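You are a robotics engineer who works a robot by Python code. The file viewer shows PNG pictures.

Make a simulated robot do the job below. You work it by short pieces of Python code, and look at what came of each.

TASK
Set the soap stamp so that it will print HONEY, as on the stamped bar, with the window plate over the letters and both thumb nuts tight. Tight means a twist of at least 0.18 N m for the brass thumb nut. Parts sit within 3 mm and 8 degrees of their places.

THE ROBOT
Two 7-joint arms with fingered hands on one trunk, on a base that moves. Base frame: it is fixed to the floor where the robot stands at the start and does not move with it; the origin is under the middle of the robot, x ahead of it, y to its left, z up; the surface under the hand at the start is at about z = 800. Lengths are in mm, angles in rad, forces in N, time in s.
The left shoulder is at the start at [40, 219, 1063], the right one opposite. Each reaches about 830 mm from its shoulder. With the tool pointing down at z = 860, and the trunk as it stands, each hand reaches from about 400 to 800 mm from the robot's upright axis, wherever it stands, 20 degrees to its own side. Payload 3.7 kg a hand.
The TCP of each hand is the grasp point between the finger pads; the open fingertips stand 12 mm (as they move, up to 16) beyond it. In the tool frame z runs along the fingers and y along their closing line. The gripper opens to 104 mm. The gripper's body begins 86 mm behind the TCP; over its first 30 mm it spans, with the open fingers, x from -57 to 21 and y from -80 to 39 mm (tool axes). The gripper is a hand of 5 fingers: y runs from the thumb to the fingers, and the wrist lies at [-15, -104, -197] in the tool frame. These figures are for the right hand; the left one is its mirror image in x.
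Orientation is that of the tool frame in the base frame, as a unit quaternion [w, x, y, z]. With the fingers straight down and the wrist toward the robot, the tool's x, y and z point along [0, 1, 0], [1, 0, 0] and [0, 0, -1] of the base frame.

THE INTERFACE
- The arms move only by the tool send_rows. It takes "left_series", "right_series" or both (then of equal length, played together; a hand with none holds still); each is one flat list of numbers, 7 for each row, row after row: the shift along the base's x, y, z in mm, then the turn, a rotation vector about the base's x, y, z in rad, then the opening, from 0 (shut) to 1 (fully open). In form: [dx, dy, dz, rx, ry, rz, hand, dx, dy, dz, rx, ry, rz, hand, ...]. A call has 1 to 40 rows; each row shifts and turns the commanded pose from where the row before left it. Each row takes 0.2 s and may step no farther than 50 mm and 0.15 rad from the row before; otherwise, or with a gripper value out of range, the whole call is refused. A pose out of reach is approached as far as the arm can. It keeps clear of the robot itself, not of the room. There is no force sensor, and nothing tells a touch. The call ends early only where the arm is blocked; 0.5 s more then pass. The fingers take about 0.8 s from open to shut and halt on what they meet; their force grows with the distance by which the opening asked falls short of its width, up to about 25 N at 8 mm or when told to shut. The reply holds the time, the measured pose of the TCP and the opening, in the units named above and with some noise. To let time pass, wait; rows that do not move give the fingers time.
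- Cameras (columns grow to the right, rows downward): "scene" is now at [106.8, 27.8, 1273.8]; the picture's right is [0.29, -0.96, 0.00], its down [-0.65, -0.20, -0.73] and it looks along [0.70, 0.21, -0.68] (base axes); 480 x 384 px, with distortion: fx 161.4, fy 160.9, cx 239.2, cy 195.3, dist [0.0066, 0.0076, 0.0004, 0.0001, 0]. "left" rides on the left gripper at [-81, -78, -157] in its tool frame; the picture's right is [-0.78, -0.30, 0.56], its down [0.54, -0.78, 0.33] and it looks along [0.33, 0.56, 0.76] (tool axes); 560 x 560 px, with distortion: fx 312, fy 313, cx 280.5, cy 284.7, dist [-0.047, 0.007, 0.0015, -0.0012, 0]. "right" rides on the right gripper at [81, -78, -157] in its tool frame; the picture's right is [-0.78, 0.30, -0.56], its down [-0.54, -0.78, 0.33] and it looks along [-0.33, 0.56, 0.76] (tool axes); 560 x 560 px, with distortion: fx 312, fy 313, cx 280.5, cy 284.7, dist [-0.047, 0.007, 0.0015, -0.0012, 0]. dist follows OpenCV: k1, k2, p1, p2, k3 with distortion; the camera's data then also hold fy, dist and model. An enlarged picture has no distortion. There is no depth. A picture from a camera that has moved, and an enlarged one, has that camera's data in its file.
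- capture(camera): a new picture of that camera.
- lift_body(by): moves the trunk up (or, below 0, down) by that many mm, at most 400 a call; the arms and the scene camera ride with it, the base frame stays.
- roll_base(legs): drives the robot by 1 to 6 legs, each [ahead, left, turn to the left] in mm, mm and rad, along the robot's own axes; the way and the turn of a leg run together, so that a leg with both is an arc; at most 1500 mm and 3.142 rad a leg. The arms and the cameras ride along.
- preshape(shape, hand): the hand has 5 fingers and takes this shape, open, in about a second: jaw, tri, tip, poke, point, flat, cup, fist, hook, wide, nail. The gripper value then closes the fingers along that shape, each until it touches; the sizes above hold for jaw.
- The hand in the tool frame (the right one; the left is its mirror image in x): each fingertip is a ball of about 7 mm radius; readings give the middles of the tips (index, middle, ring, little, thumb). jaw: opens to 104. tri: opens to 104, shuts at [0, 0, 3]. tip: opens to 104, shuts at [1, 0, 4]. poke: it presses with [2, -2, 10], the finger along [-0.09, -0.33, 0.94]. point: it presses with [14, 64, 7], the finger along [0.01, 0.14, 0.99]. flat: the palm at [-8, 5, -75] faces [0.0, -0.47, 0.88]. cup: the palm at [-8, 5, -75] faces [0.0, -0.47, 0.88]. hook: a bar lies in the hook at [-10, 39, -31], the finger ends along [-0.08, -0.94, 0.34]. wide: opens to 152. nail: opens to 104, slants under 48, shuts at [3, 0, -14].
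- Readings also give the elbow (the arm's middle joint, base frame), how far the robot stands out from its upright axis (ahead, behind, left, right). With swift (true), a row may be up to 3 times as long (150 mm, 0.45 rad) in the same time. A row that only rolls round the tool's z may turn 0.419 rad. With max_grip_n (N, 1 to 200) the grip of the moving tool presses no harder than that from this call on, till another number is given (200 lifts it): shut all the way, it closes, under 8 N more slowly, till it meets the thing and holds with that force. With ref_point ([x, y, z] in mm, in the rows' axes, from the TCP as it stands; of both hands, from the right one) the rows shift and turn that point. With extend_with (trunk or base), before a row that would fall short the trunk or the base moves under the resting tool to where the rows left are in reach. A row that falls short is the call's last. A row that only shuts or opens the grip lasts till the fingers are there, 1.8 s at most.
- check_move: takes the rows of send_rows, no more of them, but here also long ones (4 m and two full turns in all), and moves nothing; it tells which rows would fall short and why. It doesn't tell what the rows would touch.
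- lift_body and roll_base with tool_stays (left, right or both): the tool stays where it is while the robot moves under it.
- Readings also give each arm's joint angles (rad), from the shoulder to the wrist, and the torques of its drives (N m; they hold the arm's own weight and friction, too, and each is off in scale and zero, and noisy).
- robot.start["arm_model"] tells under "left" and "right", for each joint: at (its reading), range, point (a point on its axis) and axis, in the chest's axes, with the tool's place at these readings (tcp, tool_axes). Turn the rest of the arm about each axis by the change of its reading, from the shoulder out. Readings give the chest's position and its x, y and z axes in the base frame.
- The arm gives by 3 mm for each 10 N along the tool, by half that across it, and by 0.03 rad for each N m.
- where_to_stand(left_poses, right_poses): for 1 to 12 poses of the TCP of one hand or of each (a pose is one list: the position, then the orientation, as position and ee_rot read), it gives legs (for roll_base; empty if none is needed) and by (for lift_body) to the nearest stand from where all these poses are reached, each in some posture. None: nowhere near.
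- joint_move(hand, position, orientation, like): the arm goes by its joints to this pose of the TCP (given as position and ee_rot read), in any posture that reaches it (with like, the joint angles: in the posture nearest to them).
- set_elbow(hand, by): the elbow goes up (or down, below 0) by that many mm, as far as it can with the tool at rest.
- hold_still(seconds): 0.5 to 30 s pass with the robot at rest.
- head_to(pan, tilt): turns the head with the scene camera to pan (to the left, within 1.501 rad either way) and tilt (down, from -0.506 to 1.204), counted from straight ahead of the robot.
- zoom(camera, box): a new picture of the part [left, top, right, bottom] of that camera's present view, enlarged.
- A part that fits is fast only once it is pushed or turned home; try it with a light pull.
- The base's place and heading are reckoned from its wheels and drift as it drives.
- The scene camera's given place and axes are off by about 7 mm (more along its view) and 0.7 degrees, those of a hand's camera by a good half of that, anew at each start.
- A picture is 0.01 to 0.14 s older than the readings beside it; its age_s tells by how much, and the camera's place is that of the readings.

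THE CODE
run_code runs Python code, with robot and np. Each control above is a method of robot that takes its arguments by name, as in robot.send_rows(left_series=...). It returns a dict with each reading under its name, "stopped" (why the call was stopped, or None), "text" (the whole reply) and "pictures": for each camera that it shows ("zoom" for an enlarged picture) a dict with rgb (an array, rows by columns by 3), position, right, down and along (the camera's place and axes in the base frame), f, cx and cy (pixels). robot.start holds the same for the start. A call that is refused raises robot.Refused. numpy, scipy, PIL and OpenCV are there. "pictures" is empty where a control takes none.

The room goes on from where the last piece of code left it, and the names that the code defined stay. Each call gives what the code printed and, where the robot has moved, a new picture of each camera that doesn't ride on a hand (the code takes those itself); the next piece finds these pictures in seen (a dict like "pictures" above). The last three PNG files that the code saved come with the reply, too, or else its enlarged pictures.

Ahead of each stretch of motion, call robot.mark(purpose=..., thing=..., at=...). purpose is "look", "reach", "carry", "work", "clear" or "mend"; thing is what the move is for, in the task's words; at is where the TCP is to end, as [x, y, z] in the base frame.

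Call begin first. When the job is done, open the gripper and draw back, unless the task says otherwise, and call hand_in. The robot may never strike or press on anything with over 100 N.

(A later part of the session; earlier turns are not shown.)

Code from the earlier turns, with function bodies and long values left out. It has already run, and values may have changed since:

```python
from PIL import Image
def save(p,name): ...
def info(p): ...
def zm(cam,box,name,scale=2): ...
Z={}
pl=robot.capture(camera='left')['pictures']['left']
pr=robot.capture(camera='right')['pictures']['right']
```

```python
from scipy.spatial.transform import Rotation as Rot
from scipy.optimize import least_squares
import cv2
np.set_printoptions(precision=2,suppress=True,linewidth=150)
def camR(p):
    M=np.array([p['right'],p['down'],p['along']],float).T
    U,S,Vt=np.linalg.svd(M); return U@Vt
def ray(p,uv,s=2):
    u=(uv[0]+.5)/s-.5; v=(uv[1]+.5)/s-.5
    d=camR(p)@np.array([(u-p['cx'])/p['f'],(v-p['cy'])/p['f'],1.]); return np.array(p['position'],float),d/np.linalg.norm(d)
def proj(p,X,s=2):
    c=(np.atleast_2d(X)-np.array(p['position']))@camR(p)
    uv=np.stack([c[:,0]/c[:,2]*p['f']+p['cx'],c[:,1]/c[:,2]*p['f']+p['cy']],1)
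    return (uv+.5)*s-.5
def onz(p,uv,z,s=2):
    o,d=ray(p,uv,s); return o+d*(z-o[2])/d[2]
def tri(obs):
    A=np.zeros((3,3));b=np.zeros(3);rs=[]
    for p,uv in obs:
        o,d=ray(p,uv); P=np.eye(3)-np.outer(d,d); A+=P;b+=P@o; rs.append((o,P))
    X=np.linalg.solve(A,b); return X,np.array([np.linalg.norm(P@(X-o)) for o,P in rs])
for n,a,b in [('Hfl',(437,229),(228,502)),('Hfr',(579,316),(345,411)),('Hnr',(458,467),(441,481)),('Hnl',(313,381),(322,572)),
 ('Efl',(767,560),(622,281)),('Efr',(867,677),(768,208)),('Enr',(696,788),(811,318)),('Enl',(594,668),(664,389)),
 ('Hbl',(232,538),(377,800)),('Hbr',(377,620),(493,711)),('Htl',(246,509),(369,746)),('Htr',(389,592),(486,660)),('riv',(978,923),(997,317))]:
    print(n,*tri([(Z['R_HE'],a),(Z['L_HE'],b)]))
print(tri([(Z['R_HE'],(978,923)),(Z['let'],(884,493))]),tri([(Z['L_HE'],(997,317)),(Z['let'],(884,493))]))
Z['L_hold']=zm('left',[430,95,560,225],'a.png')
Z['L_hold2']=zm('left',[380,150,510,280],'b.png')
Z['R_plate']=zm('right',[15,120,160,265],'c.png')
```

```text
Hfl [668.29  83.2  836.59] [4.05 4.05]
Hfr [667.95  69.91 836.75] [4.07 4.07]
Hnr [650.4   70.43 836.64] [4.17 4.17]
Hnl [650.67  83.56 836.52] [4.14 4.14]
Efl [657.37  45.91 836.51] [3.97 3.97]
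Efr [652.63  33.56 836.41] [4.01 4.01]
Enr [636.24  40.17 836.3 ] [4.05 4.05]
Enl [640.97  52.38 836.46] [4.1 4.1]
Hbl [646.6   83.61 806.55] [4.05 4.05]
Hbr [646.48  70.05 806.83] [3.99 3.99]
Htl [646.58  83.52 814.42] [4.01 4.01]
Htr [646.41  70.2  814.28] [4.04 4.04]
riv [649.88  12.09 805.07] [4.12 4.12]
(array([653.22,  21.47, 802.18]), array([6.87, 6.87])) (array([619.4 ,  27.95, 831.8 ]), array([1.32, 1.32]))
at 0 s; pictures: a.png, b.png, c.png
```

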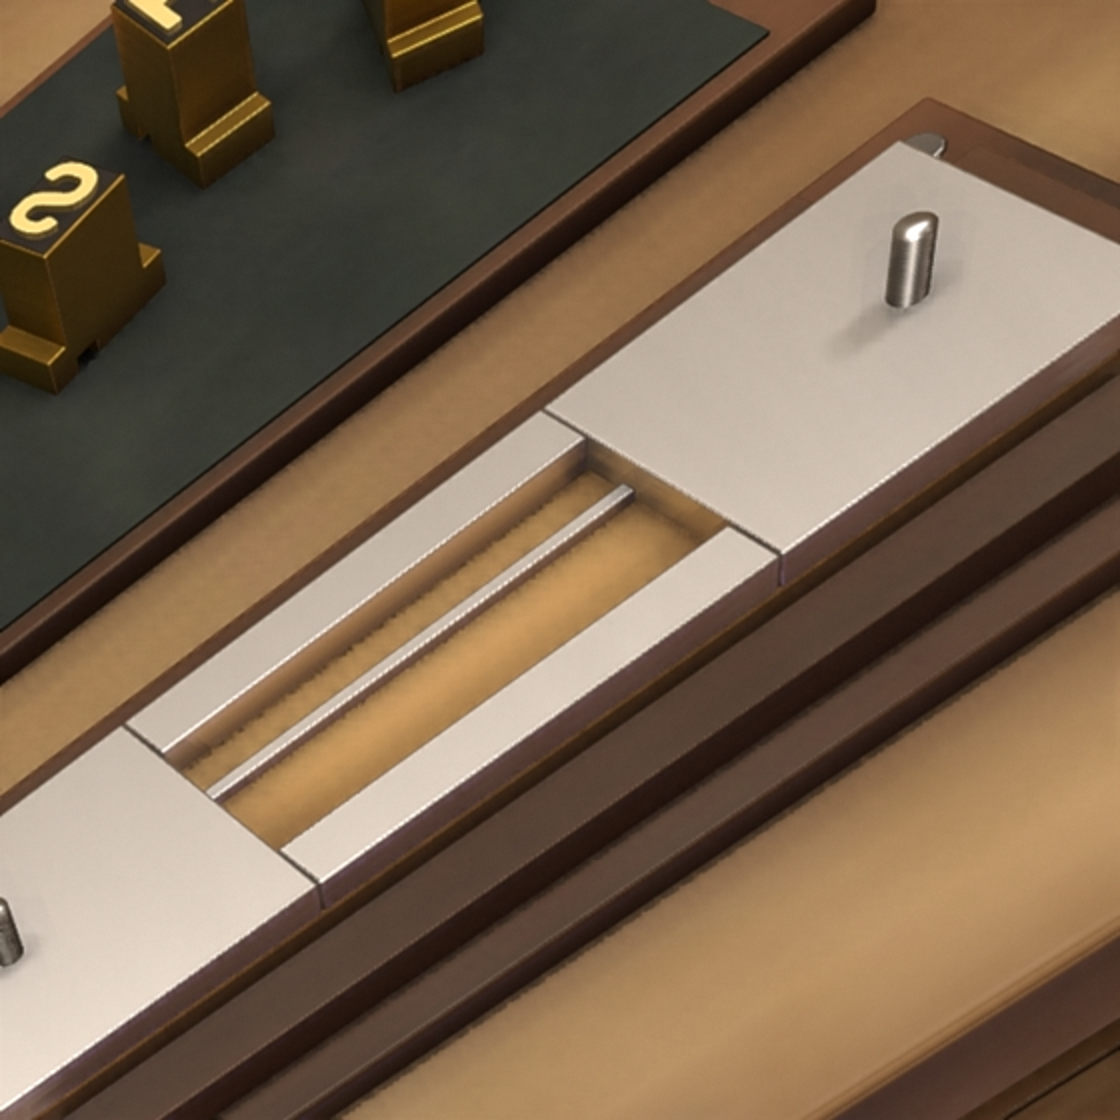

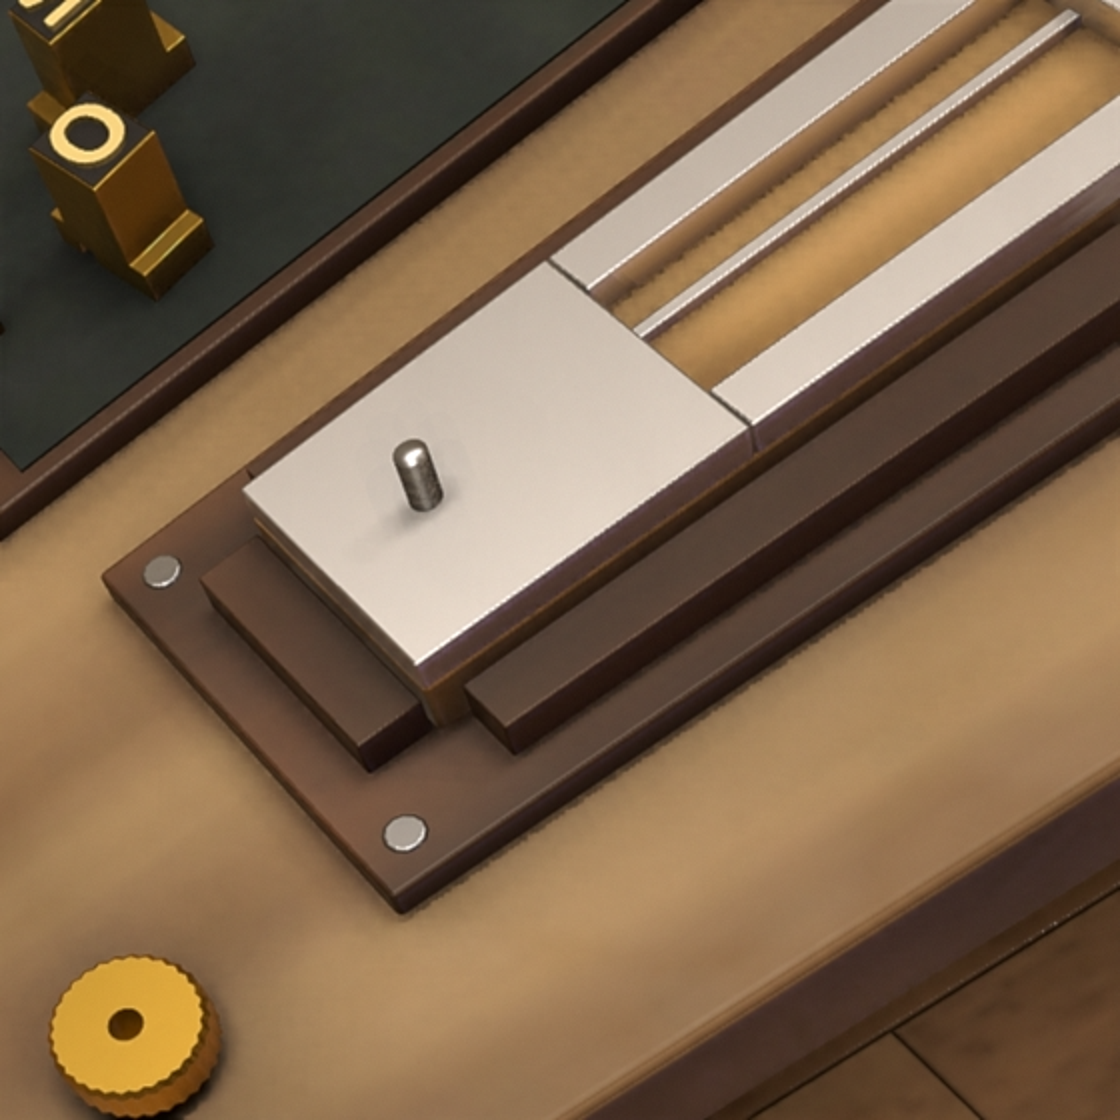

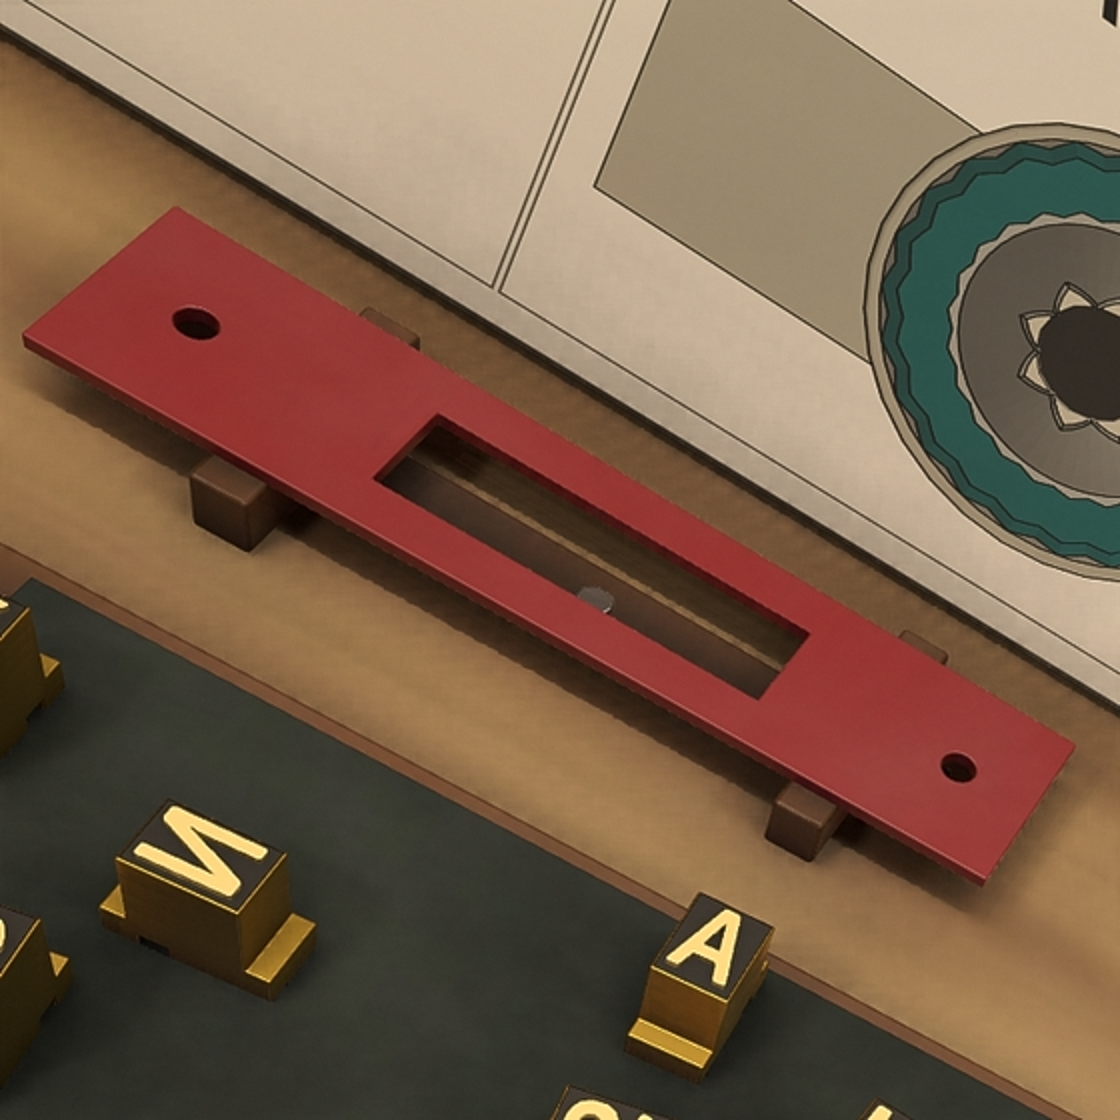

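```python
Z['nut2']=zm('scene',[310,140,375,192],'a.png')
Z['R_sign']=zm('right',[0,0,330,330],'b.png')
Z['press']=zm('scene',[140,120,240,200],'c.png')
obs={
'Hfl':[('R_HE',(437,229)),('L_HE',(228,502))],'Hfr':[('R_HE',(579,316)),('L_HE',(345,411))],'Hnr':[('R_HE',(458,467)),('L_HE',(441,481))],'Hnl':[('R_HE',(313,381)),('L_HE',(322,572))],
'Efl':[('R_HE',(767,560)),('L_HE',(622,281))],'Efr':[('R_HE',(867,677)),('L_HE',(768,208))],'Enr':[('R_HE',(696,788)),('L_HE',(811,318))],'Enl':[('R_HE',(594,668)),('L_HE',(664,389))],
'Hbl':[('R_HE',(232,538)),('L_HE',(377,800))],'Hbr':[('R_HE',(377,620)),('L_HE',(493,711))],
'riv':[('R_HE',(978,923)),('L_HE',(997,317)),('let',(884,493))],
'Nfl':[('R_let',(249,320)),('L_ON',(584,315))],'Nfr':[('R_let',(358,372)),('L_ON',(716,195))],'Nnr':[('R_let',(316,424)),('L_ON',(789,247))],'Nnl':[('R_let',(202,373)),('L_ON',(654,367))],
'Ofl':[('R_let',(37,397)),('L_ON',(617,541))],'Ofr':[('R_let',(133,431)),('L_ON',(716,449))],'Onr':[('R_let',(74,513)),('L_ON',(823,514))],
'Yfl':[('R_let',(33,106)),('L_ON',(171,520))],'Yfr':[('R_let',(122,145)),('L_ON',(260,437))],'Ynr':[('R_let',(58,214)),('L_ON',(344,506))],
'hfl':[('hold',(191,254)),('L_hold2',(244,490))],'hnl':[('hold',(143,367)),('L_hold2',(417,665))],
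'hfr':[('hold',(839,360)),('L_hold',(899,140)),('R_hold',(899,541))],'hnr':[('hold',(826,486)),('R_hold',(732,836))],
'sfl':[('hold',(377,305)),('L_hold',(163,753))],'snl':[('hold',(354,379)),('L_hold',(281,851))],
'sfr':[('hold',(633,350)),('L_hold',(586,438)),('R_hold',(487,448))],'snr':[('hold',(616,425)),('L_hold',(728,527)),('R_hold',(355,634))],
'rfl':[('hold',(159,272)),('L_hold2',(162,571))],'rnl':[('hold',(83,444)),('L_hold2',(405,833))],
'rfr':[('hold',(886,395)),('R_hold',(1009,526))],'rnr':[('hold',(864,586)),('R_hold',(774,952))],
'nut1':[('nut1',(414,406)),('L_hold2',(126,1024))],
'pfl':[('let',(187,125)),('R_plate',(176,206))],'pnl':[('let',(156,190)),('R_plate',(23,334))],
'pfr':[('let',(687,194)),('R_plate',(1075,746)),('L_let',(417,192))],'pnr':[('let',(673,262)),('R_plate',(984,877)),('L_let',(513,254))],
'phl':[('let',(216,161)),('R_plate',(197,322))],'phr':[('let',(633,219)),('R_plate',(958,767)),('L_let',(405,270))],
'wfl':[('let',(324,159)),('R_plate',(439,413)),('L_ON',(88,131))],'wnl':[('let',(314,191)),('R_plate',(373,479)),('L_ON',(162,201))],
'wfr':[('let',(531,188)),('R_plate',(809,634)),('L_let',(261,367))],'wnr':[('let',(525,221)),('R_plate',(762,699)),('L_let',(299,398))],
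'mfr':[('let',(868,383)),('L_HE',(597,221))],'mnr':[('let',(846,598)),('R_let',(981,1074)),('L_hold',(768,33))],
'mnl':[('let',(106,481)),('L_ON',(607,1073))],
}
def camof(k): return 'left' if k.startswith('L_') else 'right' if k.startswith('R_') else 'scene'
def corr(p,c):
    q=dict(p); R=camR(p); R2=R@Rot.from_rotvec(c[3:]).as_matrix()
    q['position']=np.array(p['position'])+R@c[:3]; q['right'],q['down'],q['along']=R2.T; return q
names=list(obs); X0=np.array([tri([(Z[k],uv) for k,uv in obs[n]])[0] for n in names])
cams=['left','right','scene']
def res(x):
    C={c:x[6*i:6*i+6] for i,c in enumerate(cams)}; X=x[18:].reshape(-1,3); r=[]
    P={k:corr(Z[k],C[camof(k)]) for k in Z}
    for n,Xn in zip(names,X):
        for k,uv in obs[n]: r+=list((proj(P[k],Xn)[0]-uv)/1.5)
    for c,s in zip(cams,[.6,.6,1]): r+=list(C[c][:3]/(4*s))+list(C[c][3:]/(0.007*s))
    g=dict(zip(names,X))
    for grp in [['Hfl','Hfr','Hnr','Hnl','Efl','Efr','Enl','Enr','Nfl','Nfr','Nnr','Nnl','Ofl','Ofr','Onr','Yfl','Yfr','Ynr'],['hfl','hnl','hfr','hnr','sfl','snl','sfr','snr'],['pfl','pnl','pfr','pnr','phl','phr','wfl','wnl','wfr','wnr'],['rfl','rnl','rfr','rnr'],['mfr','mnr','mnl']]:
        z=np.array([g[n][2] for n in grp]); r+=list((z-z.mean())/.2)
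    return np.array(r)
sol=least_squares(res,np.r_[np.zeros(18),X0.ravel()],loss='soft_l1',x_scale='jac')
C0={c:sol.x[6*i:6*i+6] for i,c in enumerate(cams)}
for c in cams: print(c,C0[c][:3],np.degrees(C0[c][3:]))
G0=dict(zip(names,sol.x[18:].reshape(-1,3)))
for n in names: print(n,G0[n])
print(np.sqrt(np.mean(sol.fun**2)))
```

```text
left [-1.22 -2.02  1.31] [-0.02 -0.34 -0.08]
right [-0.94  2.45  0.51] [-0.12 -0.25 -0.02]
scene [ -0.69  -0.94 -18.28] [-0.11  0.72 -0.22]
Hfl [664.84  85.93 841.02]
Hfr [664.56  72.79 841.09]
Hnr [647.2  73.3 841.1]
Hnl [647.44  86.26 841.04]
Efl [654.    49.12 841.05]
Efr [649.29  36.95 841.05]
Enr [633.09  43.44 841.03]
Enl [637.81  55.47 841.07]
Hbl [643.29  86.4  811.6 ]
Hbr [643.15  73.01 811.9 ]
riv [646.38  15.98 810.49]
Nfl [646.82 197.56 840.99]
Nfr [648.87 180.16 841.01]
Nnr [636.07 178.58 840.96]
Nnl [633.9  196.   841.09]
Ofl [616.53 209.74 841.11]
Ofr [619.01 196.71 840.93]
Onr [602.22 193.46 841.08]
Yfl [661.32 243.63 841.12]
Yfr [663.32 230.74 841.01]
Ynr [646.14 228.45 841.06]
hfl [535.06 217.09 832.73]
hnl [490.2  214.04 832.73]
hfr [546.89  38.35 832.82]
hnr [502.14  34.94 832.72]
sfl [530.11 161.9  832.75]
snl [502.54 160.1  832.69]
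sfr [534.8   91.99 832.64]
snr [507.14  90.53 832.75]
rfl [545.97 232.24 810.97]
rnl [478.14 227.77 810.97]
rfr [559.4   24.72 810.92]
rnr [491.57  20.22 810.91]
nut1 [472.53 278.34 815.92]
pfl [755.31 274.79 821.29]
pnl [715.71 272.2  821.29]
pfr [766.22  99.19 821.33]
pnr [726.76  96.92 821.26]
phl [736.93 257.99 821.31]
phr [745.99 113.89 821.36]
wfl [748.89 222.29 821.3 ]
wnl [729.03 220.79 821.37]
wfr [753.05 150.55 821.35]
wnr [734.46 148.97 821.24]
mfr [695.59  27.42 811.16]
mnr [596.47  20.94 811.12]
mnl [581.93 240.08 811.14]
0.5649534451892135
at 0 s; pictures: a.png, b.png, c.png
```

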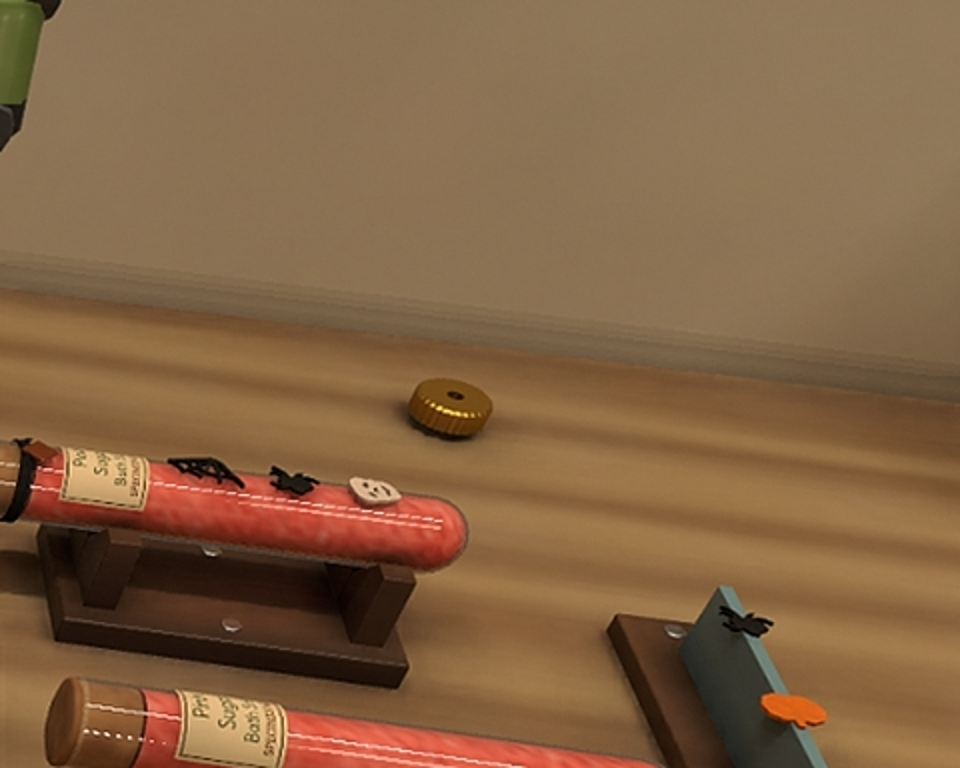

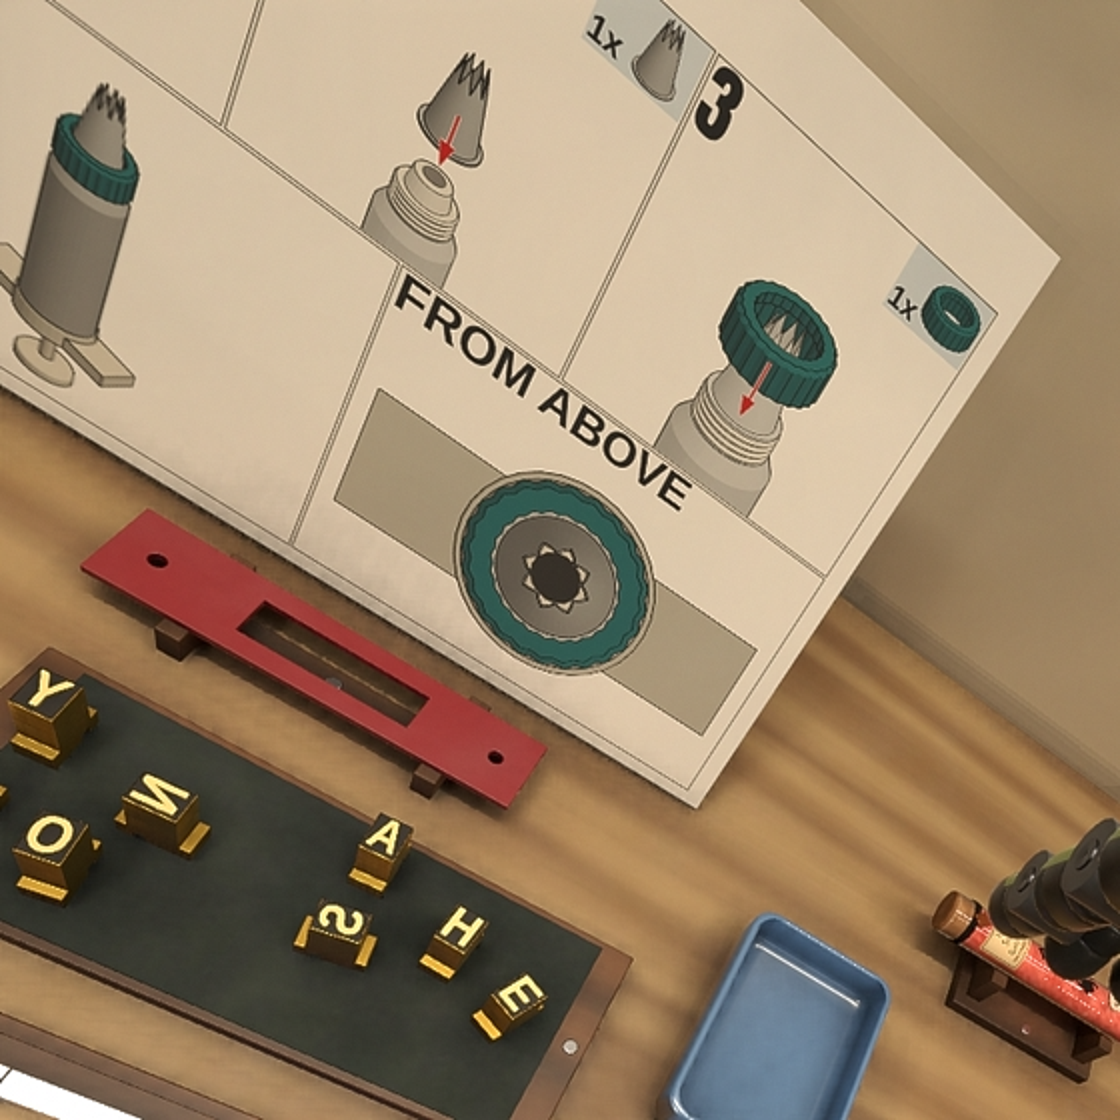

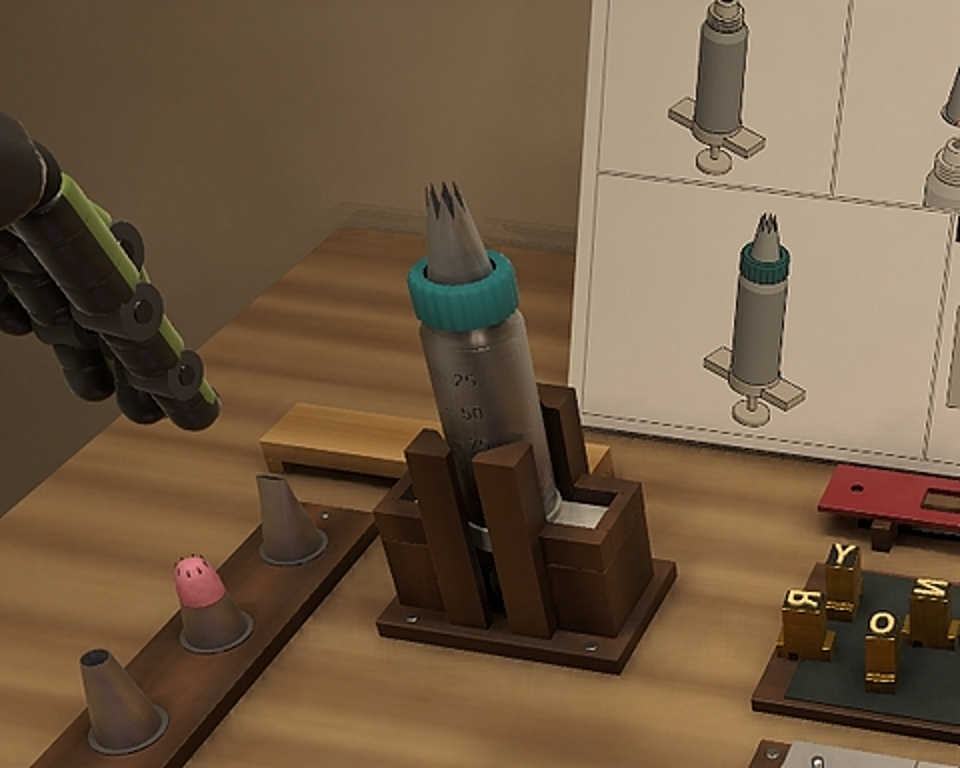

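```python
P={k:corr(Z[k],C0[camof(k)]) for k in Z}
print('nut2',onz(P['nut2'],(456,396),816))
print('sign bottom',onz(P['R_sign'],(698,808),803),onz(P['R_sign'],(0,388),803))
pl0=P['press']
print('press base',onz(pl0,(620,672),803),onz(pl0,(378,635),803),onz(pl0,(677,573),803))
Z['S_sign']=zm('scene',[190,90,300,178],'a.png')
Z['L_press']=zm('left',[180,130,360,310],'b.png')
AM=robot.start['arm_model']
def fk(h,q):
    m=AM[h]; R=np.eye(3); t=np.zeros(3); pts=[];axs=[]
    for i in range(7):
        a=np.array(m['axis'][i]);a=a/np.linalg.norm(a); p=np.array(m['point'][i])
        pts.append(R@p+t); axs.append(R@a)
        Ri=Rot.from_rotvec(a*(q[i]-m['at'][i])).as_matrix()
        t=R@(p-Ri@p)+t; R=R@Ri
    T=np.array(m['tool_axes']).T
    return R@np.array(m['tcp'])+t,R@T,np.array(pts),np.array(axs)
Rdown=np.array([[0,1,0],[1,0,0],[0,0,-1.]]).T
def Ryaw(deg): return Rot.from_euler('z',deg,degrees=True).as_matrix()@Rdown
def quat(R):
    q=Rot.from_matrix(R).as_quat(); return [float(q[3]),float(q[0]),float(q[1]),float(q[2])]
def Rq(q): return Rot.from_quat([q[1],q[2],q[3],q[0]]).as_matrix()
def ik(h,pos,R,q0,chest=np.array([0,2,1063.]),w=1.0):
    rg=np.array(AM[h]['range']); lo=rg[:,0]+.03; hi=rg[:,1]-.03
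    q0=np.clip(q0,lo+1e-3,hi-1e-3)
    def f(q):
        p,Rr,_,_=fk(h,q); return np.r_[p+chest-pos,300*Rot.from_matrix(Rr@R.T).as_rotvec(),w*(q-q0)]
    s=least_squares(f,q0,bounds=(lo,hi),max_nfev=60); return s.x,np.linalg.norm(s.fun[:6])
for h in ['left','right']:
  for dz in [0,150]:
    for pos in [[518,126,850],[645,46,835],[640,190,835]]:
        out=[]
        for sg in [1,-1]:
            q=np.array(AM[h]['at']); last=None
            for y in range(0,260,10):
                q,e=ik(h,np.array(pos),Ryaw(sg*y),q,np.array([0,2,1063.+dz]))
                if e>2: break
                last=sg*y
            out.append(last)
        print(h,dz,pos,out)
```

```text
nut2 [ 957.45 -293.43  816.  ]
sign bottom [799.96  24.96 803.  ] [776.33 350.07 803.  ]
press base [583.73 325.06 803.  ] [574.17 448.82 803.  ] [662.75 330.47 803.  ]
left 0 [518, 126, 850] [None, None]
left 0 [645, 46, 835] [None, None]
left 0 [640, 190, 835] [90, -80]
left 150 [518, 126, 850] [90, -160]
left 150 [645, 46, 835] [50, -60]
left 150 [640, 190, 835] [80, -70]
right 0 [518, 126, 850] [60, -40]
right 0 [645, 46, 835] [30, -40]
right 0 [640, 190, 835] [None, None]
right 150 [518, 126, 850] [60, -30]
right 150 [645, 46, 835] [30, -20]
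right 150 [640, 190, 835] [None, None]
at 0 s; pictures: a.png, b.png
```

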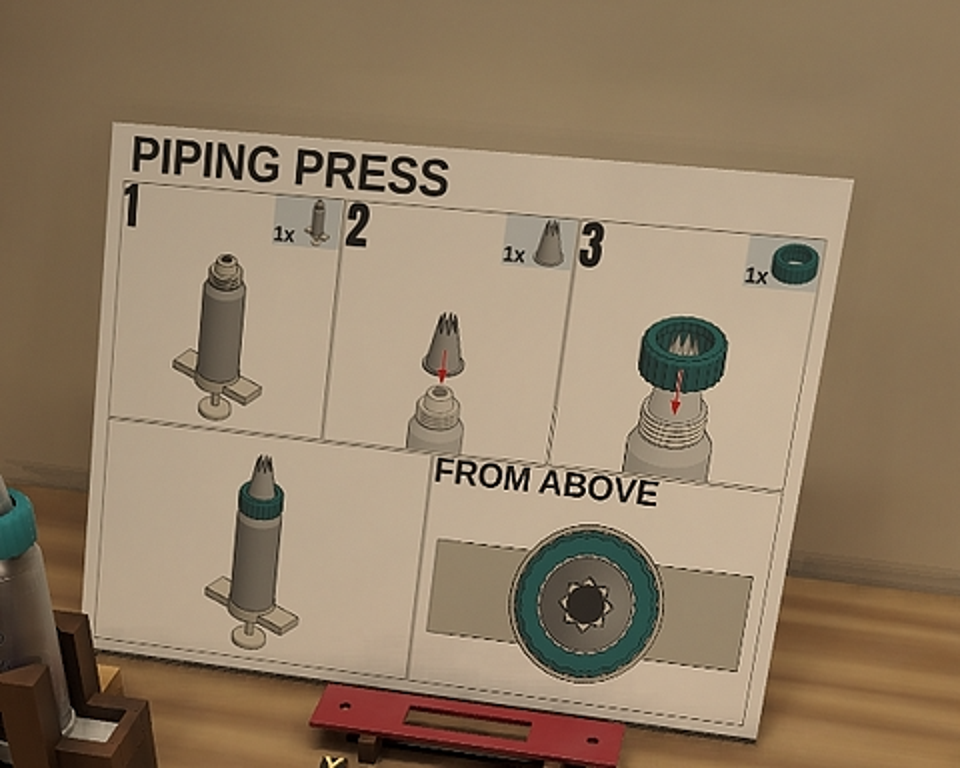

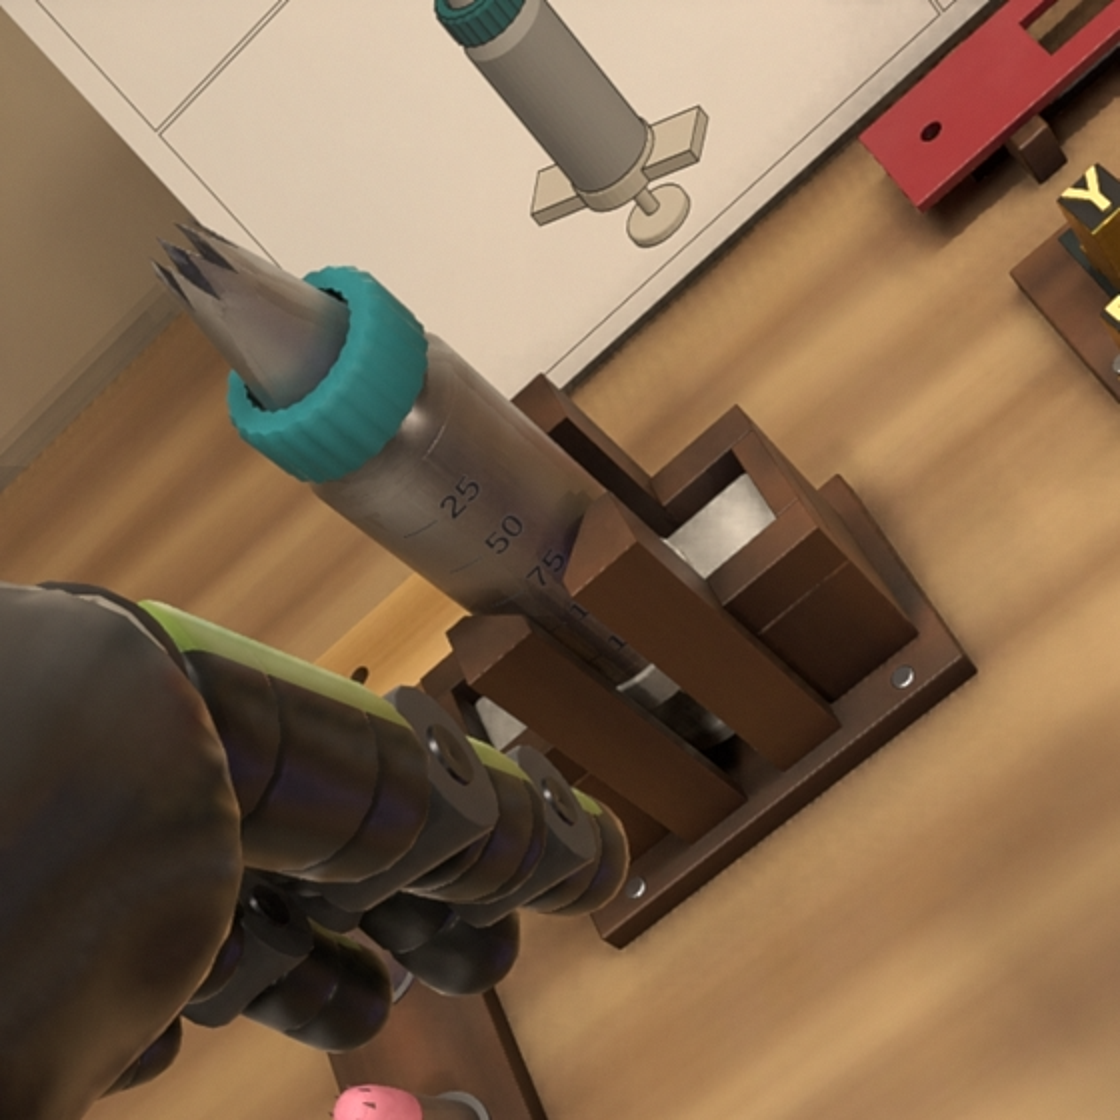

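```python
S=robot.start
print('press tip',tri([(P['press'],(443,192)),(corr(Z['L_press'],C0['left']),(180,255))]))
print('sign top right',tri([(corr(Z['S_sign'],C0['scene']),(854,180)),(P['R_sign'],(1060,259))]))
ps=corr(S['pictures']['scene'],C0['scene'])
for nm,uv,z in [('counter corner',(122,191),900),('counter corner',(122,191),850),('counter edge',(0,283),900),('cab floor',(172,284),0),('cab floor2',(140,325),0),('base front',(243,325),250),('base front',(243,325),150),('table edge',(125,205),802),('table edge',(478,273),802),('pot',(40,185),1000)]:
    print(nm,z,onz(ps,uv,z,1))
def rowsto(p0,R0,p1,R1,g=0.5):
    return list(np.array(p1)-np.array(p0))+list(Rot.from_matrix(R1@R0.T).as_rotvec())+[g]
pL=np.array(S['left_position']);RL=Rq(S['left_ee_rot'])
for d,dz in [(0,0),(80,0),(80,100),(80,160)]:
  for sg in [1,-1]:
    rows=rowsto(pL,RL,[518-d,126,850-dz],Ryaw(0))+[0,0,0,0,0,sg*np.radians(15),.5]*16
    r=robot.check_move(left_series=[float(v) for v in rows]); print(d,dz,sg,r['text'][:600])
print(robot.where_to_stand(right_poses=[[957,-293,812]+quat(Ryaw(0))])['text'])
```

```text
press tip (array([ 618.94,  389.26, 1015.01]), array([0.14, 0.14]))
sign top right (array([ 948.68,   35.42, 1065.88]), array([0.12, 0.12]))
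counter corner 900 [393.51 544.07 900.  ]
counter corner 850 [432.17 611.17 850.  ]
counter edge 900 [ 71.41 557.5  900.  ]
cab floor 0 [366.87 600.71   0.  ]
cab floor2 0 [103.87 656.12   0.  ]
base front 250 [248.69  36.35 250.  ]
base front 150 [263.57  37.46 150.  ]
table edge 802 [403.09 596.19 802.  ]
table edge 802 [ 480.46 -605.26  802.  ]
pot 1000 [ 270.9   640.78 1000.  ]
0 0 1 left hand would fall short: row 2, 3, 4, 5, 6, 7, 8, 9, 10, 11, 12, 13, 14, 15, 16, 17 (row 2: joint 1, 2 at its end (1 is at the shoulder); short by 1.0 mm and 0.244 rad; another posture of the arm reaches the last pose; with extend_with the robot looks for a place from which the rows are in reach)
left fingertips at the last pose, as now bent (base frame): [[483.0, 77.0, 848.0], [498.0, 68.0, 847.0], [512.0, 59.0, 851.0], [526.0, 54.0, 870.0], [547.0, 176.0, 849.0]]
0 0 -1 left hand would fall short: row 7, 8, 9, 10, 11, 12, 13, 14, 15, 16, 17 (row 7: joint 1, 2 at its end (1 is at the shoulder); short by 2.0 mm and 0.07 rad; another posture of the arm reaches the last pose; with extend_with the robot looks for a place from which the rows are in reach)
left fingertips at the last pose, as now bent (base frame): [[494.0, 178.0, 848.0], [478.0, 170.0, 847.0], [463.0, 162.0, 851.0], [452.0, 152.0, 870.0], [547.0, 74.0, 849.0]]
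80 0 1 left hand would fall short: row 3, 4, 5, 6, 7, 8, 9, 10, 11, 12, 13, 14, 15, 16, 17 (row 3: joint 1, 2 at its end (1 is at the shoulder); short by 1.0 mm and 0.262 rad; another posture of the arm reaches the last pose; with extend_with the robot looks for a place from which the rows are in reach)
left fingertips at the last pose, as now bent (base frame): [[403.0, 77.0, 848.0], [418.0, 68.0, 847.0], [432.0, 59.0, 851.0], [446.0, 54.0, 870.0], [467.0, 176.0, 849.0]]
80 0 -1 left hand would fall short: row 10, 11, 12, 13, 14, 15, 16, 17 (row 10: joint 1, 2 at its end (1 is at the shoulder); short by 1.0 mm and 0.227 rad; another posture of the arm reaches the last pose; with extend_with the robot looks for a place from which the rows are in reach)
left fingertips at the last pose, as now bent (base frame): [[414.0, 178.0, 848.0], [398.0, 170.0, 847.0], [383.0, 162.0, 851.0], [372.0, 152.0, 870.0], [467.0, 74.0, 849.0]]
80 100 1 left hand would fall short: row 1, 2, 3, 4, 5, 6, 7, 8, 9, 10, 11, 12, 13, 14, 15, 16, 17 (row 1: joint 1, 2 at its end (1 is at the shoulder); short by 31.0 mm and 0.0 rad; another posture of the arm reaches the last pose; with extend_with the robot looks for a place from which the rows are in reach)
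left fingertips at the last pose, as now bent (base frame): [[403.0, 77.0, 748.0], [418.0, 68.0, 747.0], [432.0, 59.0, 751.0], [446.0, 54.0, 770.0], [467.0, 176.0, 749.0]]
80 100 -1 left hand would fall short: row 1, 2, 3, 6, 7, 8, 9, 10, 11, 12, 13, 14, 15, 16, 17 (row 1: joint 1, 2 at its end (1 is at the shoulder); short by 31.0 mm and 0.0 rad; another posture of the arm reaches the last pose; with extend_with the robot looks for a place from which the rows are in reach)
left fingertips at the last pose, as now bent (base frame): [[414.0, 178.0, 748.0], [398.0, 170.0, 747.0], [383.0, 162.0, 751.0], [372.0, 152.0, 770.0], [467.0, 74.0, 749.0]]
80 160 1 left hand would fall short: row 1, 2, 3, 4, 5, 6, 7, 8, 9, 10, 11, 12, 13, 14, 15, 16, 17 (row 1: joint 1, 2 at its end (1 is at the shoulder); short by 73.0 mm and 0.0 rad; another posture of the arm reaches the last pose; with extend_with the robot looks for a place from which the rows are in reach)
left fingertips at the last pose, as now bent (base frame): [[403.0, 77.0, 688.0], [418.0, 68.0, 687.0], [432.0, 59.0, 691.0], [446.0, 54.0, 710.0], [467.0, 176.0, 689.0]]
80 160 -1 left hand would fall short: row 1, 2, 3, 4, 5, 6, 7, 8, 9, 10, 11, 12, 13, 14, 15, 16, 17 (row 1: joint 1, 2 at its end (1 is at the shoulder); short by 73.0 mm and 0.0 rad; another posture of the arm reaches the last pose; with extend_with the robot looks for a place from which the rows are in reach)
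left fingertips at the last pose, as now bent (base frame): [[414.0, 178.0, 688.0], [398.0, 170.0, 687.0], [383.0, 162.0, 691.0], [372.0, 152.0, 710.0], [467.0, 74.0, 689.0]]
legs: [[375.0, 0.0, 0.0]]
by: 0.0
at 0 s; pictures: scene
```

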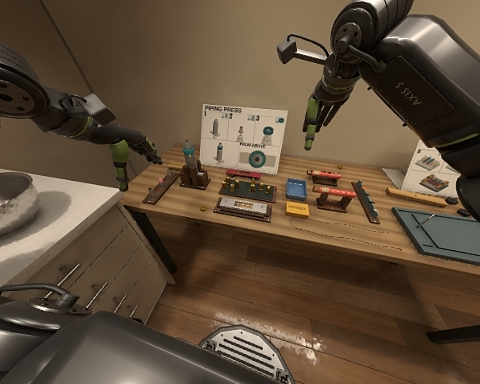

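```python
def swivel(h,q):
    p,R,pts,ax=fk(h,q); s=pts[1]; w=pts[5]; e=pts[3]; n=(w-s)/np.linalg.norm(w-s)
    dn=np.array([0,0,-1.]); dn-=n*(dn@n); dn/=np.linalg.norm(dn); side=np.cross(n,dn); 
    if h=='right': side=-side
    v=e-s; return np.degrees(np.arctan2(v@side,v@dn))
print(swivel('left',AM['left']['at']),swivel('right',AM['right']['at']))
def iks(h,pos,R,q0,sw,chest,bounded=False):
    def f(q):
        p,Rr,_,_=fk(h,q); d=(swivel(h,q)-sw+180)%360-180
        return np.r_[p+chest-pos,300*Rot.from_matrix(Rr@R.T).as_rotvec(),3*d]
    s=least_squares(f,q0,max_nfev=40,method='lm') ; return s.x,np.linalg.norm(s.fun)
def viol(h,q):
    rg=np.array(AM[h]['range']); return [i+1 for i in range(7) if q[i]<rg[i,0] or q[i]>rg[i,1]]
import time
t0=time.time()
qL0=np.array([1.6,0.6,1.1,1.6,-1.1,1.2,-2.0])
for dz in [60,160]:
  ch=np.array([100,2,1063.+dz])
  for sw in [50,80,100]:
    for q00 in [np.array([1.3,0.7,1.0,1.7,1.5,-1.2,0.7])]:
        q0,e=iks('left',np.array([518,126,850.]),Ryaw(0),q00,sw,ch); print('dz',dz,'sw',sw,q0,round(e,2))
        for sg in [1,-1]:
            q=q0; o=[]
            for y in range(0,241,30):
                q,e=iks('left',np.array([518,126,850.]),Ryaw(sg*y),q,sw,ch); o.append('%d:%s(%.1f,%.1f,%.1f)'%(sg*y,viol('left',q) if e<1 else 'X',q[4],q[5],q[6]))
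            print('   ',' '.join(o))
print(time.time()-t0)
```

```text
73.90946329333882 74.44094484884633
dz 60 sw 50 [-2.5   2.56  2.31  2.27  0.39 -1.79  1.01] 0.0
    0:[1](0.4,-1.8,1.0) 30:[1, 2, 6](0.3,-2.1,1.5) 60:[1, 2, 6](0.3,-2.4,2.0) 90:[1, 2, 6](0.6,-2.6,2.5) 120:[1, 2, 6, 7](0.9,-2.6,3.2) 150:[1, 2, 6, 7](1.3,-2.5,3.7) 180:[1, 2, 6, 7](1.5,-2.3,4.2) 210:[1, 2, 6, 7](1.6,-2.0,4.6) 240:[1, 2, 7](1.6,-1.8,5.1)
    0:[1](0.4,-1.8,1.0) -30:[1](0.7,-1.5,0.4) -60:[1](1.1,-1.4,-0.2) -90:[1](1.4,-1.5,-0.7) -120:[1, 2](1.6,-1.8,-1.2) -150:[1, 2, 6](1.6,-2.0,-1.6) -180:[1, 2, 6](1.5,-2.3,-2.1) -210:[1, 2, 6](1.3,-2.5,-2.6) -240:[1, 2, 6, 7](0.9,-2.6,-3.1)
dz 60 sw 80 [-1.97  2.36  1.71  2.27  3.76  1.55  4.58] 0.0
    0:[1, 5, 7](3.8,1.6,4.6) 30:[1, 5, 7](3.8,1.9,5.1) 60:[1, 2, 5, 6, 7](4.1,2.1,5.6) 90:[1, 2, 5, 6, 7](4.3,2.2,6.1) 120:[1, 2, 5, 6, 7](4.6,2.2,6.5) 150:[1, 2, 5, 6, 7](4.8,2.1,6.9) 180:[1, 2, 5, 7](5.0,1.9,7.3) 210:[1, 2, 5, 7](5.1,1.7,7.7) 240:[1, 5, 7](5.1,1.4,8.1)
    0:[1, 5, 7](3.8,1.6,4.6) -30:[1, 5, 7](4.0,1.2,3.9) -60:[1, 5, 7](4.4,1.0,3.1) -90:[1, 5](4.9,1.1,2.4) -120:[1, 5](5.1,1.4,1.8) -150:[1, 2, 5](5.1,1.7,1.4) -180:[1, 2, 5](5.0,1.9,1.0) -210:[1, 2, 5, 6](4.8,2.1,0.6) -240:[1, 2, 5, 6](4.6,2.2,0.2)
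dz 60 sw 100 [-1.55  2.39  1.24  2.27  0.72 -1.35  1.69] 0.0
    0:[1](0.7,-1.3,1.7) 30:[1, 2](0.9,-1.7,2.2) 60:[1, 2](1.2,-1.9,2.6) 90:[1, 2, 7](1.4,-2.0,3.0) 120:[1, 2, 7](1.7,-2.0,3.4) 150:[1, 2, 7](1.9,-1.9,3.7) 180:[1, 2, 7](2.1,-1.7,4.1) 210:[1, 2, 7](2.2,-1.5,4.4) 240:[1, 7](2.2,-1.2,4.9)
    0:[1](0.7,-1.3,1.7) -30:[1](0.8,-0.9,1.1) -60:[1](1.4,-0.7,0.1) -90:[1](2.0,-0.8,-0.8) -120:[1](2.2,-1.2,-1.4) -150:[1, 2](2.2,-1.5,-1.8) -180:[1, 2](2.1,-1.7,-2.2) -210:[1, 2](1.9,-1.9,-2.6) -240:[1, 2](1.7,-2.0,-2.9)
dz 160 sw 50 [0.53 6.78 2.19 4.43 6.47 1.37 4.13] 0.0
    0:[2, 4, 5, 7](6.5,1.4,4.1) 30:[2, 4, 5, 7](6.4,1.7,4.7) 60:[2, 4, 5, 6, 7](6.5,2.0,5.1) 90:[2, 4, 5, 6, 7](6.7,2.2,5.6) 120:[2, 4, 5, 6, 7](6.9,2.2,6.1) 150:[2, 4, 5, 6, 7](7.2,2.2,6.5) 180:[2, 4, 5, 6, 7](7.5,2.1,7.0) 210:[2, 4, 5, 7](7.7,1.9,7.4) 240:[2, 4, 5, 7](7.7,1.6,7.9)
    0:[2, 4, 5, 7](6.5,1.4,4.1) -30:[2, 4, 5, 7](6.8,1.1,3.4) -60:[2, 4, 5](7.3,1.1,2.7) -90:[2, 4, 5](7.6,1.4,2.1) -120:[2, 4, 5](7.7,1.6,1.6) -150:[2, 4, 5](7.7,1.9,1.1) -180:[2, 4, 5, 6](7.5,2.1,0.7) -210:[2, 4, 5, 6](7.2,2.2,0.2) -240:[2, 4, 5, 6](6.9,2.2,-0.2)
dz 160 sw 80 [-2.17  2.39  1.61  2.11  0.35 -1.38  1.47] 0.0
    0:[1](0.4,-1.4,1.5) 30:[1, 2](0.5,-1.7,2.0) 60:[1, 2](0.7,-2.0,2.5) 90:[1, 2, 6](1.0,-2.1,2.9) 120:[1, 2, 6, 7](1.3,-2.1,3.3) 150:[1, 2, 7](1.5,-2.0,3.6) 180:[1, 2, 7](1.7,-1.8,4.0) 210:[1, 2, 7](1.8,-1.6,4.4) 240:[1, 7](1.8,-1.3,4.8)
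    0:[1](0.4,-1.4,1.5) -30:[1](0.6,-1.0,0.8) -60:[1](1.1,-0.8,-0.1) -90:[1](1.6,-1.0,-0.9) -120:[1](1.8,-1.3,-1.4) -150:[1, 2](1.8,-1.6,-1.9) -180:[1, 2](1.7,-1.8,-2.3) -210:[1, 2](1.5,-2.0,-2.7) -240:[1, 2, 6, 7](1.3,-2.1,-3.0)
dz 160 sw 100 [-1.79  2.44  1.16  2.11  0.43 -1.26  1.77] 0.0
    0:[1](0.4,-1.3,1.8) 30:[1, 2](0.6,-1.6,2.3) 60:[1, 2](1.0,-1.8,2.7) 90:[1, 2](1.3,-1.8,3.0) 120:[1, 2, 7](1.5,-1.8,3.3) 150:[1, 2, 7](1.8,-1.8,3.6) 180:[1, 2, 7](2.0,-1.6,4.0) 210:[1, 2, 7](2.1,-1.4,4.3) 240:[1, 7](2.1,-1.1,4.7)
    0:[1](0.4,-1.3,1.8) -30:[1](0.5,-0.8,1.1) -60:[1](1.2,-0.5,0.1) -90:[1](1.9,-0.7,-1.0) -120:[1](2.1,-1.1,-1.6) -150:[1, 2](2.1,-1.4,-2.0) -180:[1, 2](2.0,-1.6,-2.3) -210:[1, 2](1.8,-1.8,-2.7) -240:[1, 2](1.5,-1.8,-3.0)
7.248330593109131
at 0 s; pictures: none, as the robot has not moved
```

```python
robot.mark(purpose='reach',thing='letter Y',at=[654,236,835])
r=robot.lift_body(by=150); print(r['stopped'])
r=robot.roll_base(legs=[[100,0,0]]); print(r['text'])
LAST=r
def branches(h,q):
    out=[]
    for sf in [0,1]:
        for wf in [0,1]:
            x=np.array(q,float)
            if sf: x[0]+=np.pi; x[1]=np.pi-x[1]; x[2]+=np.pi
            if wf: x[4]+=np.pi; x[5]=-x[5]; x[6]+=np.pi
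            x=(x+np.pi)%(2*np.pi)-np.pi; out.append(x)
    return out
ch=np.array(r['chest position'])
q0,e=iks('left',np.array([600,200,960.]),Ryaw(5),np.array([1.2,.7,-1.3,1.7,.5,-1.2,1.4]),85,ch)
for b in branches('left',q0): print(b,viol('left',b),fk('left',b)[0]+ch)
```

```text
None
t: 4.3
left_position: [451.1, 348.6, 1198.6]
left_ee_rot: [-0.001, 0.708, 0.707, -0.002]
left_gripper_width: 103.4
left_shape: jaw
left_fingertips: [[-6.0, 58.0, 2.3], [11.2, 58.6, 4.1], [28.2, 59.9, 0.3], [42.9, 57.3, -18.5], [-0.1, -59.3, 2.1]]
left_joint angles: [0.173, 1.677, 0.511, 2.217, 1.669, -1.543, 0.695]
left_joint torques: [5.45, 9.67, 5.58, -2.78, -0.47, 0.59, 0.1]
left_elbow: [150.0, 529.4, 1258.3]
right_position: [658.0, -30.5, 1255.7]
right_ee_rot: [-0.001, 0.707, 0.707, -0.002]
right_gripper_width: 103.9
right_shape: jaw
right_fingertips: [[6.5, 57.9, 2.4], [-10.7, 58.5, 4.1], [-27.4, 58.9, -0.6], [-42.9, 56.6, -19.1], [0.4, -59.1, 2.4]]
right_joint angles: [1.829, 0.229, -1.122, 1.328, -2.033, 1.801, -2.182]
right_joint torques: [15.77, 1.0, 6.14, 0.92, -0.63, -0.2, 0.07]
right_elbow: [441.8, -270.5, 1302.4]
trunk travel left (down, up): [-450.0, 22.0]
robot x, y, heading: [101.2, -1.0, -0.004]
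stands out: [633.0, 306.0, 606.0, 347.0]
chest position: [104.4, 2.3, 1212.4]
chest axes: [[1.0, 0.0007, -0.003], [-0.0007, 1.0, -0.0017], [0.003, 0.0017, 1.0]]
head pan, tilt: [0.291, 0.745]
[ 1.3   0.91 -1.44  2.03  0.78 -1.35  1.26] [] [600. 200. 960.]
[ 1.3   0.91 -1.44  2.03 -2.36  1.35 -1.88] [] [600.08 199.99 960.12]
[-1.84  2.23  1.71  2.03  0.78 -1.35  1.26] [1] [600.   199.99 959.94]
[-1.84  2.23  1.71  2.03 -2.36  1.35 -1.88] [1] [600.08 199.98 960.06]
at 4 s; pictures: scene
```

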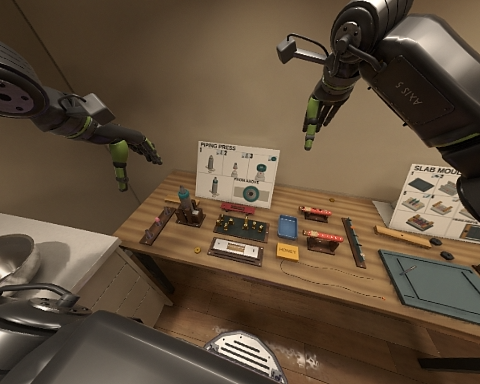

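```python
def zmr(cam,box,key,name=None,n=4):
    r=robot.zoom(camera=cam,box=[float(b) for b in box]); p=dict(r['pictures']['zoom'])
    if cam!='scene':
        # average the pose over some readings
        ps=[p]+[robot.zoom(camera=cam,box=[float(b) for b in box])['pictures']['zoom'] for i in range(n-1)]
        for k in ['position','right','down','along']: p[k]=np.mean([np.array(x[k],float) for x in ps],0)
        p['rgb']=np.mean([np.asarray(x['rgb'],float) for x in ps],0)
        p['sd']=np.std([np.array(x['position'],float) for x in ps],0)
    p['cam']=cam; Z[key]=p
    if name: show(p,name)
    return p
def big(p,s=2):
    im=Image.fromarray(np.clip(np.asarray(p['rgb']),0,255).astype(np.uint8)); return im.resize((im.width*s,im.height*s),Image.BICUBIC)
def show(p,name): big(p).save(name)
pl=robot.capture(camera='left'); print(pl.keys()); pl=pl['pictures']['left']
pc=corr(pl,C0['left'])
for n in ['hfl','hnr','Yfl','Efr']: print(n,proj(pc,G0[n],1))
qa=np.array(LAST['left_joint angles'])
for tgt in [[610,205,940]]:
    qb,e=iks('left',np.array(tgt,float),Ryaw(6),q0,85,ch); print(qb)
    for s in np.linspace(0,1,9):
        p,R,pts,ax=fk('left',qa+s*(qb-qa)); print(round(s,2),p+ch,R[:,2],'wrist',pts[5]+ch,'elbow',pts[3]+ch)
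save(pl,'a.png')
```

```text
dict_keys(['stopped', 'text', 'taken', 'pictures'])
hfl [[470.46 299.66]]
hnr [[630.92 245.61]]
Yfl [[409.14 247.42]]
Efr [[540.59 173.8 ]]
[ 1.25  0.9  -1.44  1.98  0.74 -1.31  1.26]
0.0 [ 450.72  346.75 1200.21] [ 0.  0. -1.] wrist [ 346.26  361.54 1397.52] elbow [ 152.83  533.91 1259.6 ]
0.12 [ 473.53  361.33 1165.76] [-0.01 -0.09 -1.  ] wrist [ 369.49  383.07 1362.64] elbow [ 159.05  536.72 1227.53]
0.25 [ 497.02  363.19 1127.03] [-0.02 -0.17 -0.99] wrist [ 395.07  391.29 1324.2 ] elbow [ 173.01  535.64 1197.72]
0.38 [ 520.78  352.   1087.22] [-0.03 -0.22 -0.98] wrist [ 422.08  384.88 1285.31] elbow [ 193.85  530.64 1172.12]
0.5 [ 543.67  329.41 1049.15] [-0.05 -0.24 -0.97] wrist [ 448.48  364.35 1248.6 ] elbow [ 220.26  521.85 1152.39]
0.62 [ 564.39  298.77 1014.75] [-0.06 -0.22 -0.97] wrist [ 471.72  332.06 1215.66] elbow [ 250.59  509.54 1139.8 ]
0.75 [582.09 264.57 984.97] [-0.06 -0.18 -0.98] wrist [ 489.44  291.96 1186.78] elbow [ 282.98  494.1  1135.17]
0.88 [596.89 231.77 960.03] [-0.04 -0.1  -0.99] wrist [ 500.31  249.08 1161.1 ] elbow [ 315.51  476.01 1138.79]
1.0 [610. 205. 940.] [-0.  0. -1.] wrist [ 504.56  208.95 1137.3 ] elbow [ 346.32  455.8  1150.5 ]
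at 4 s; pictures: a.png
```

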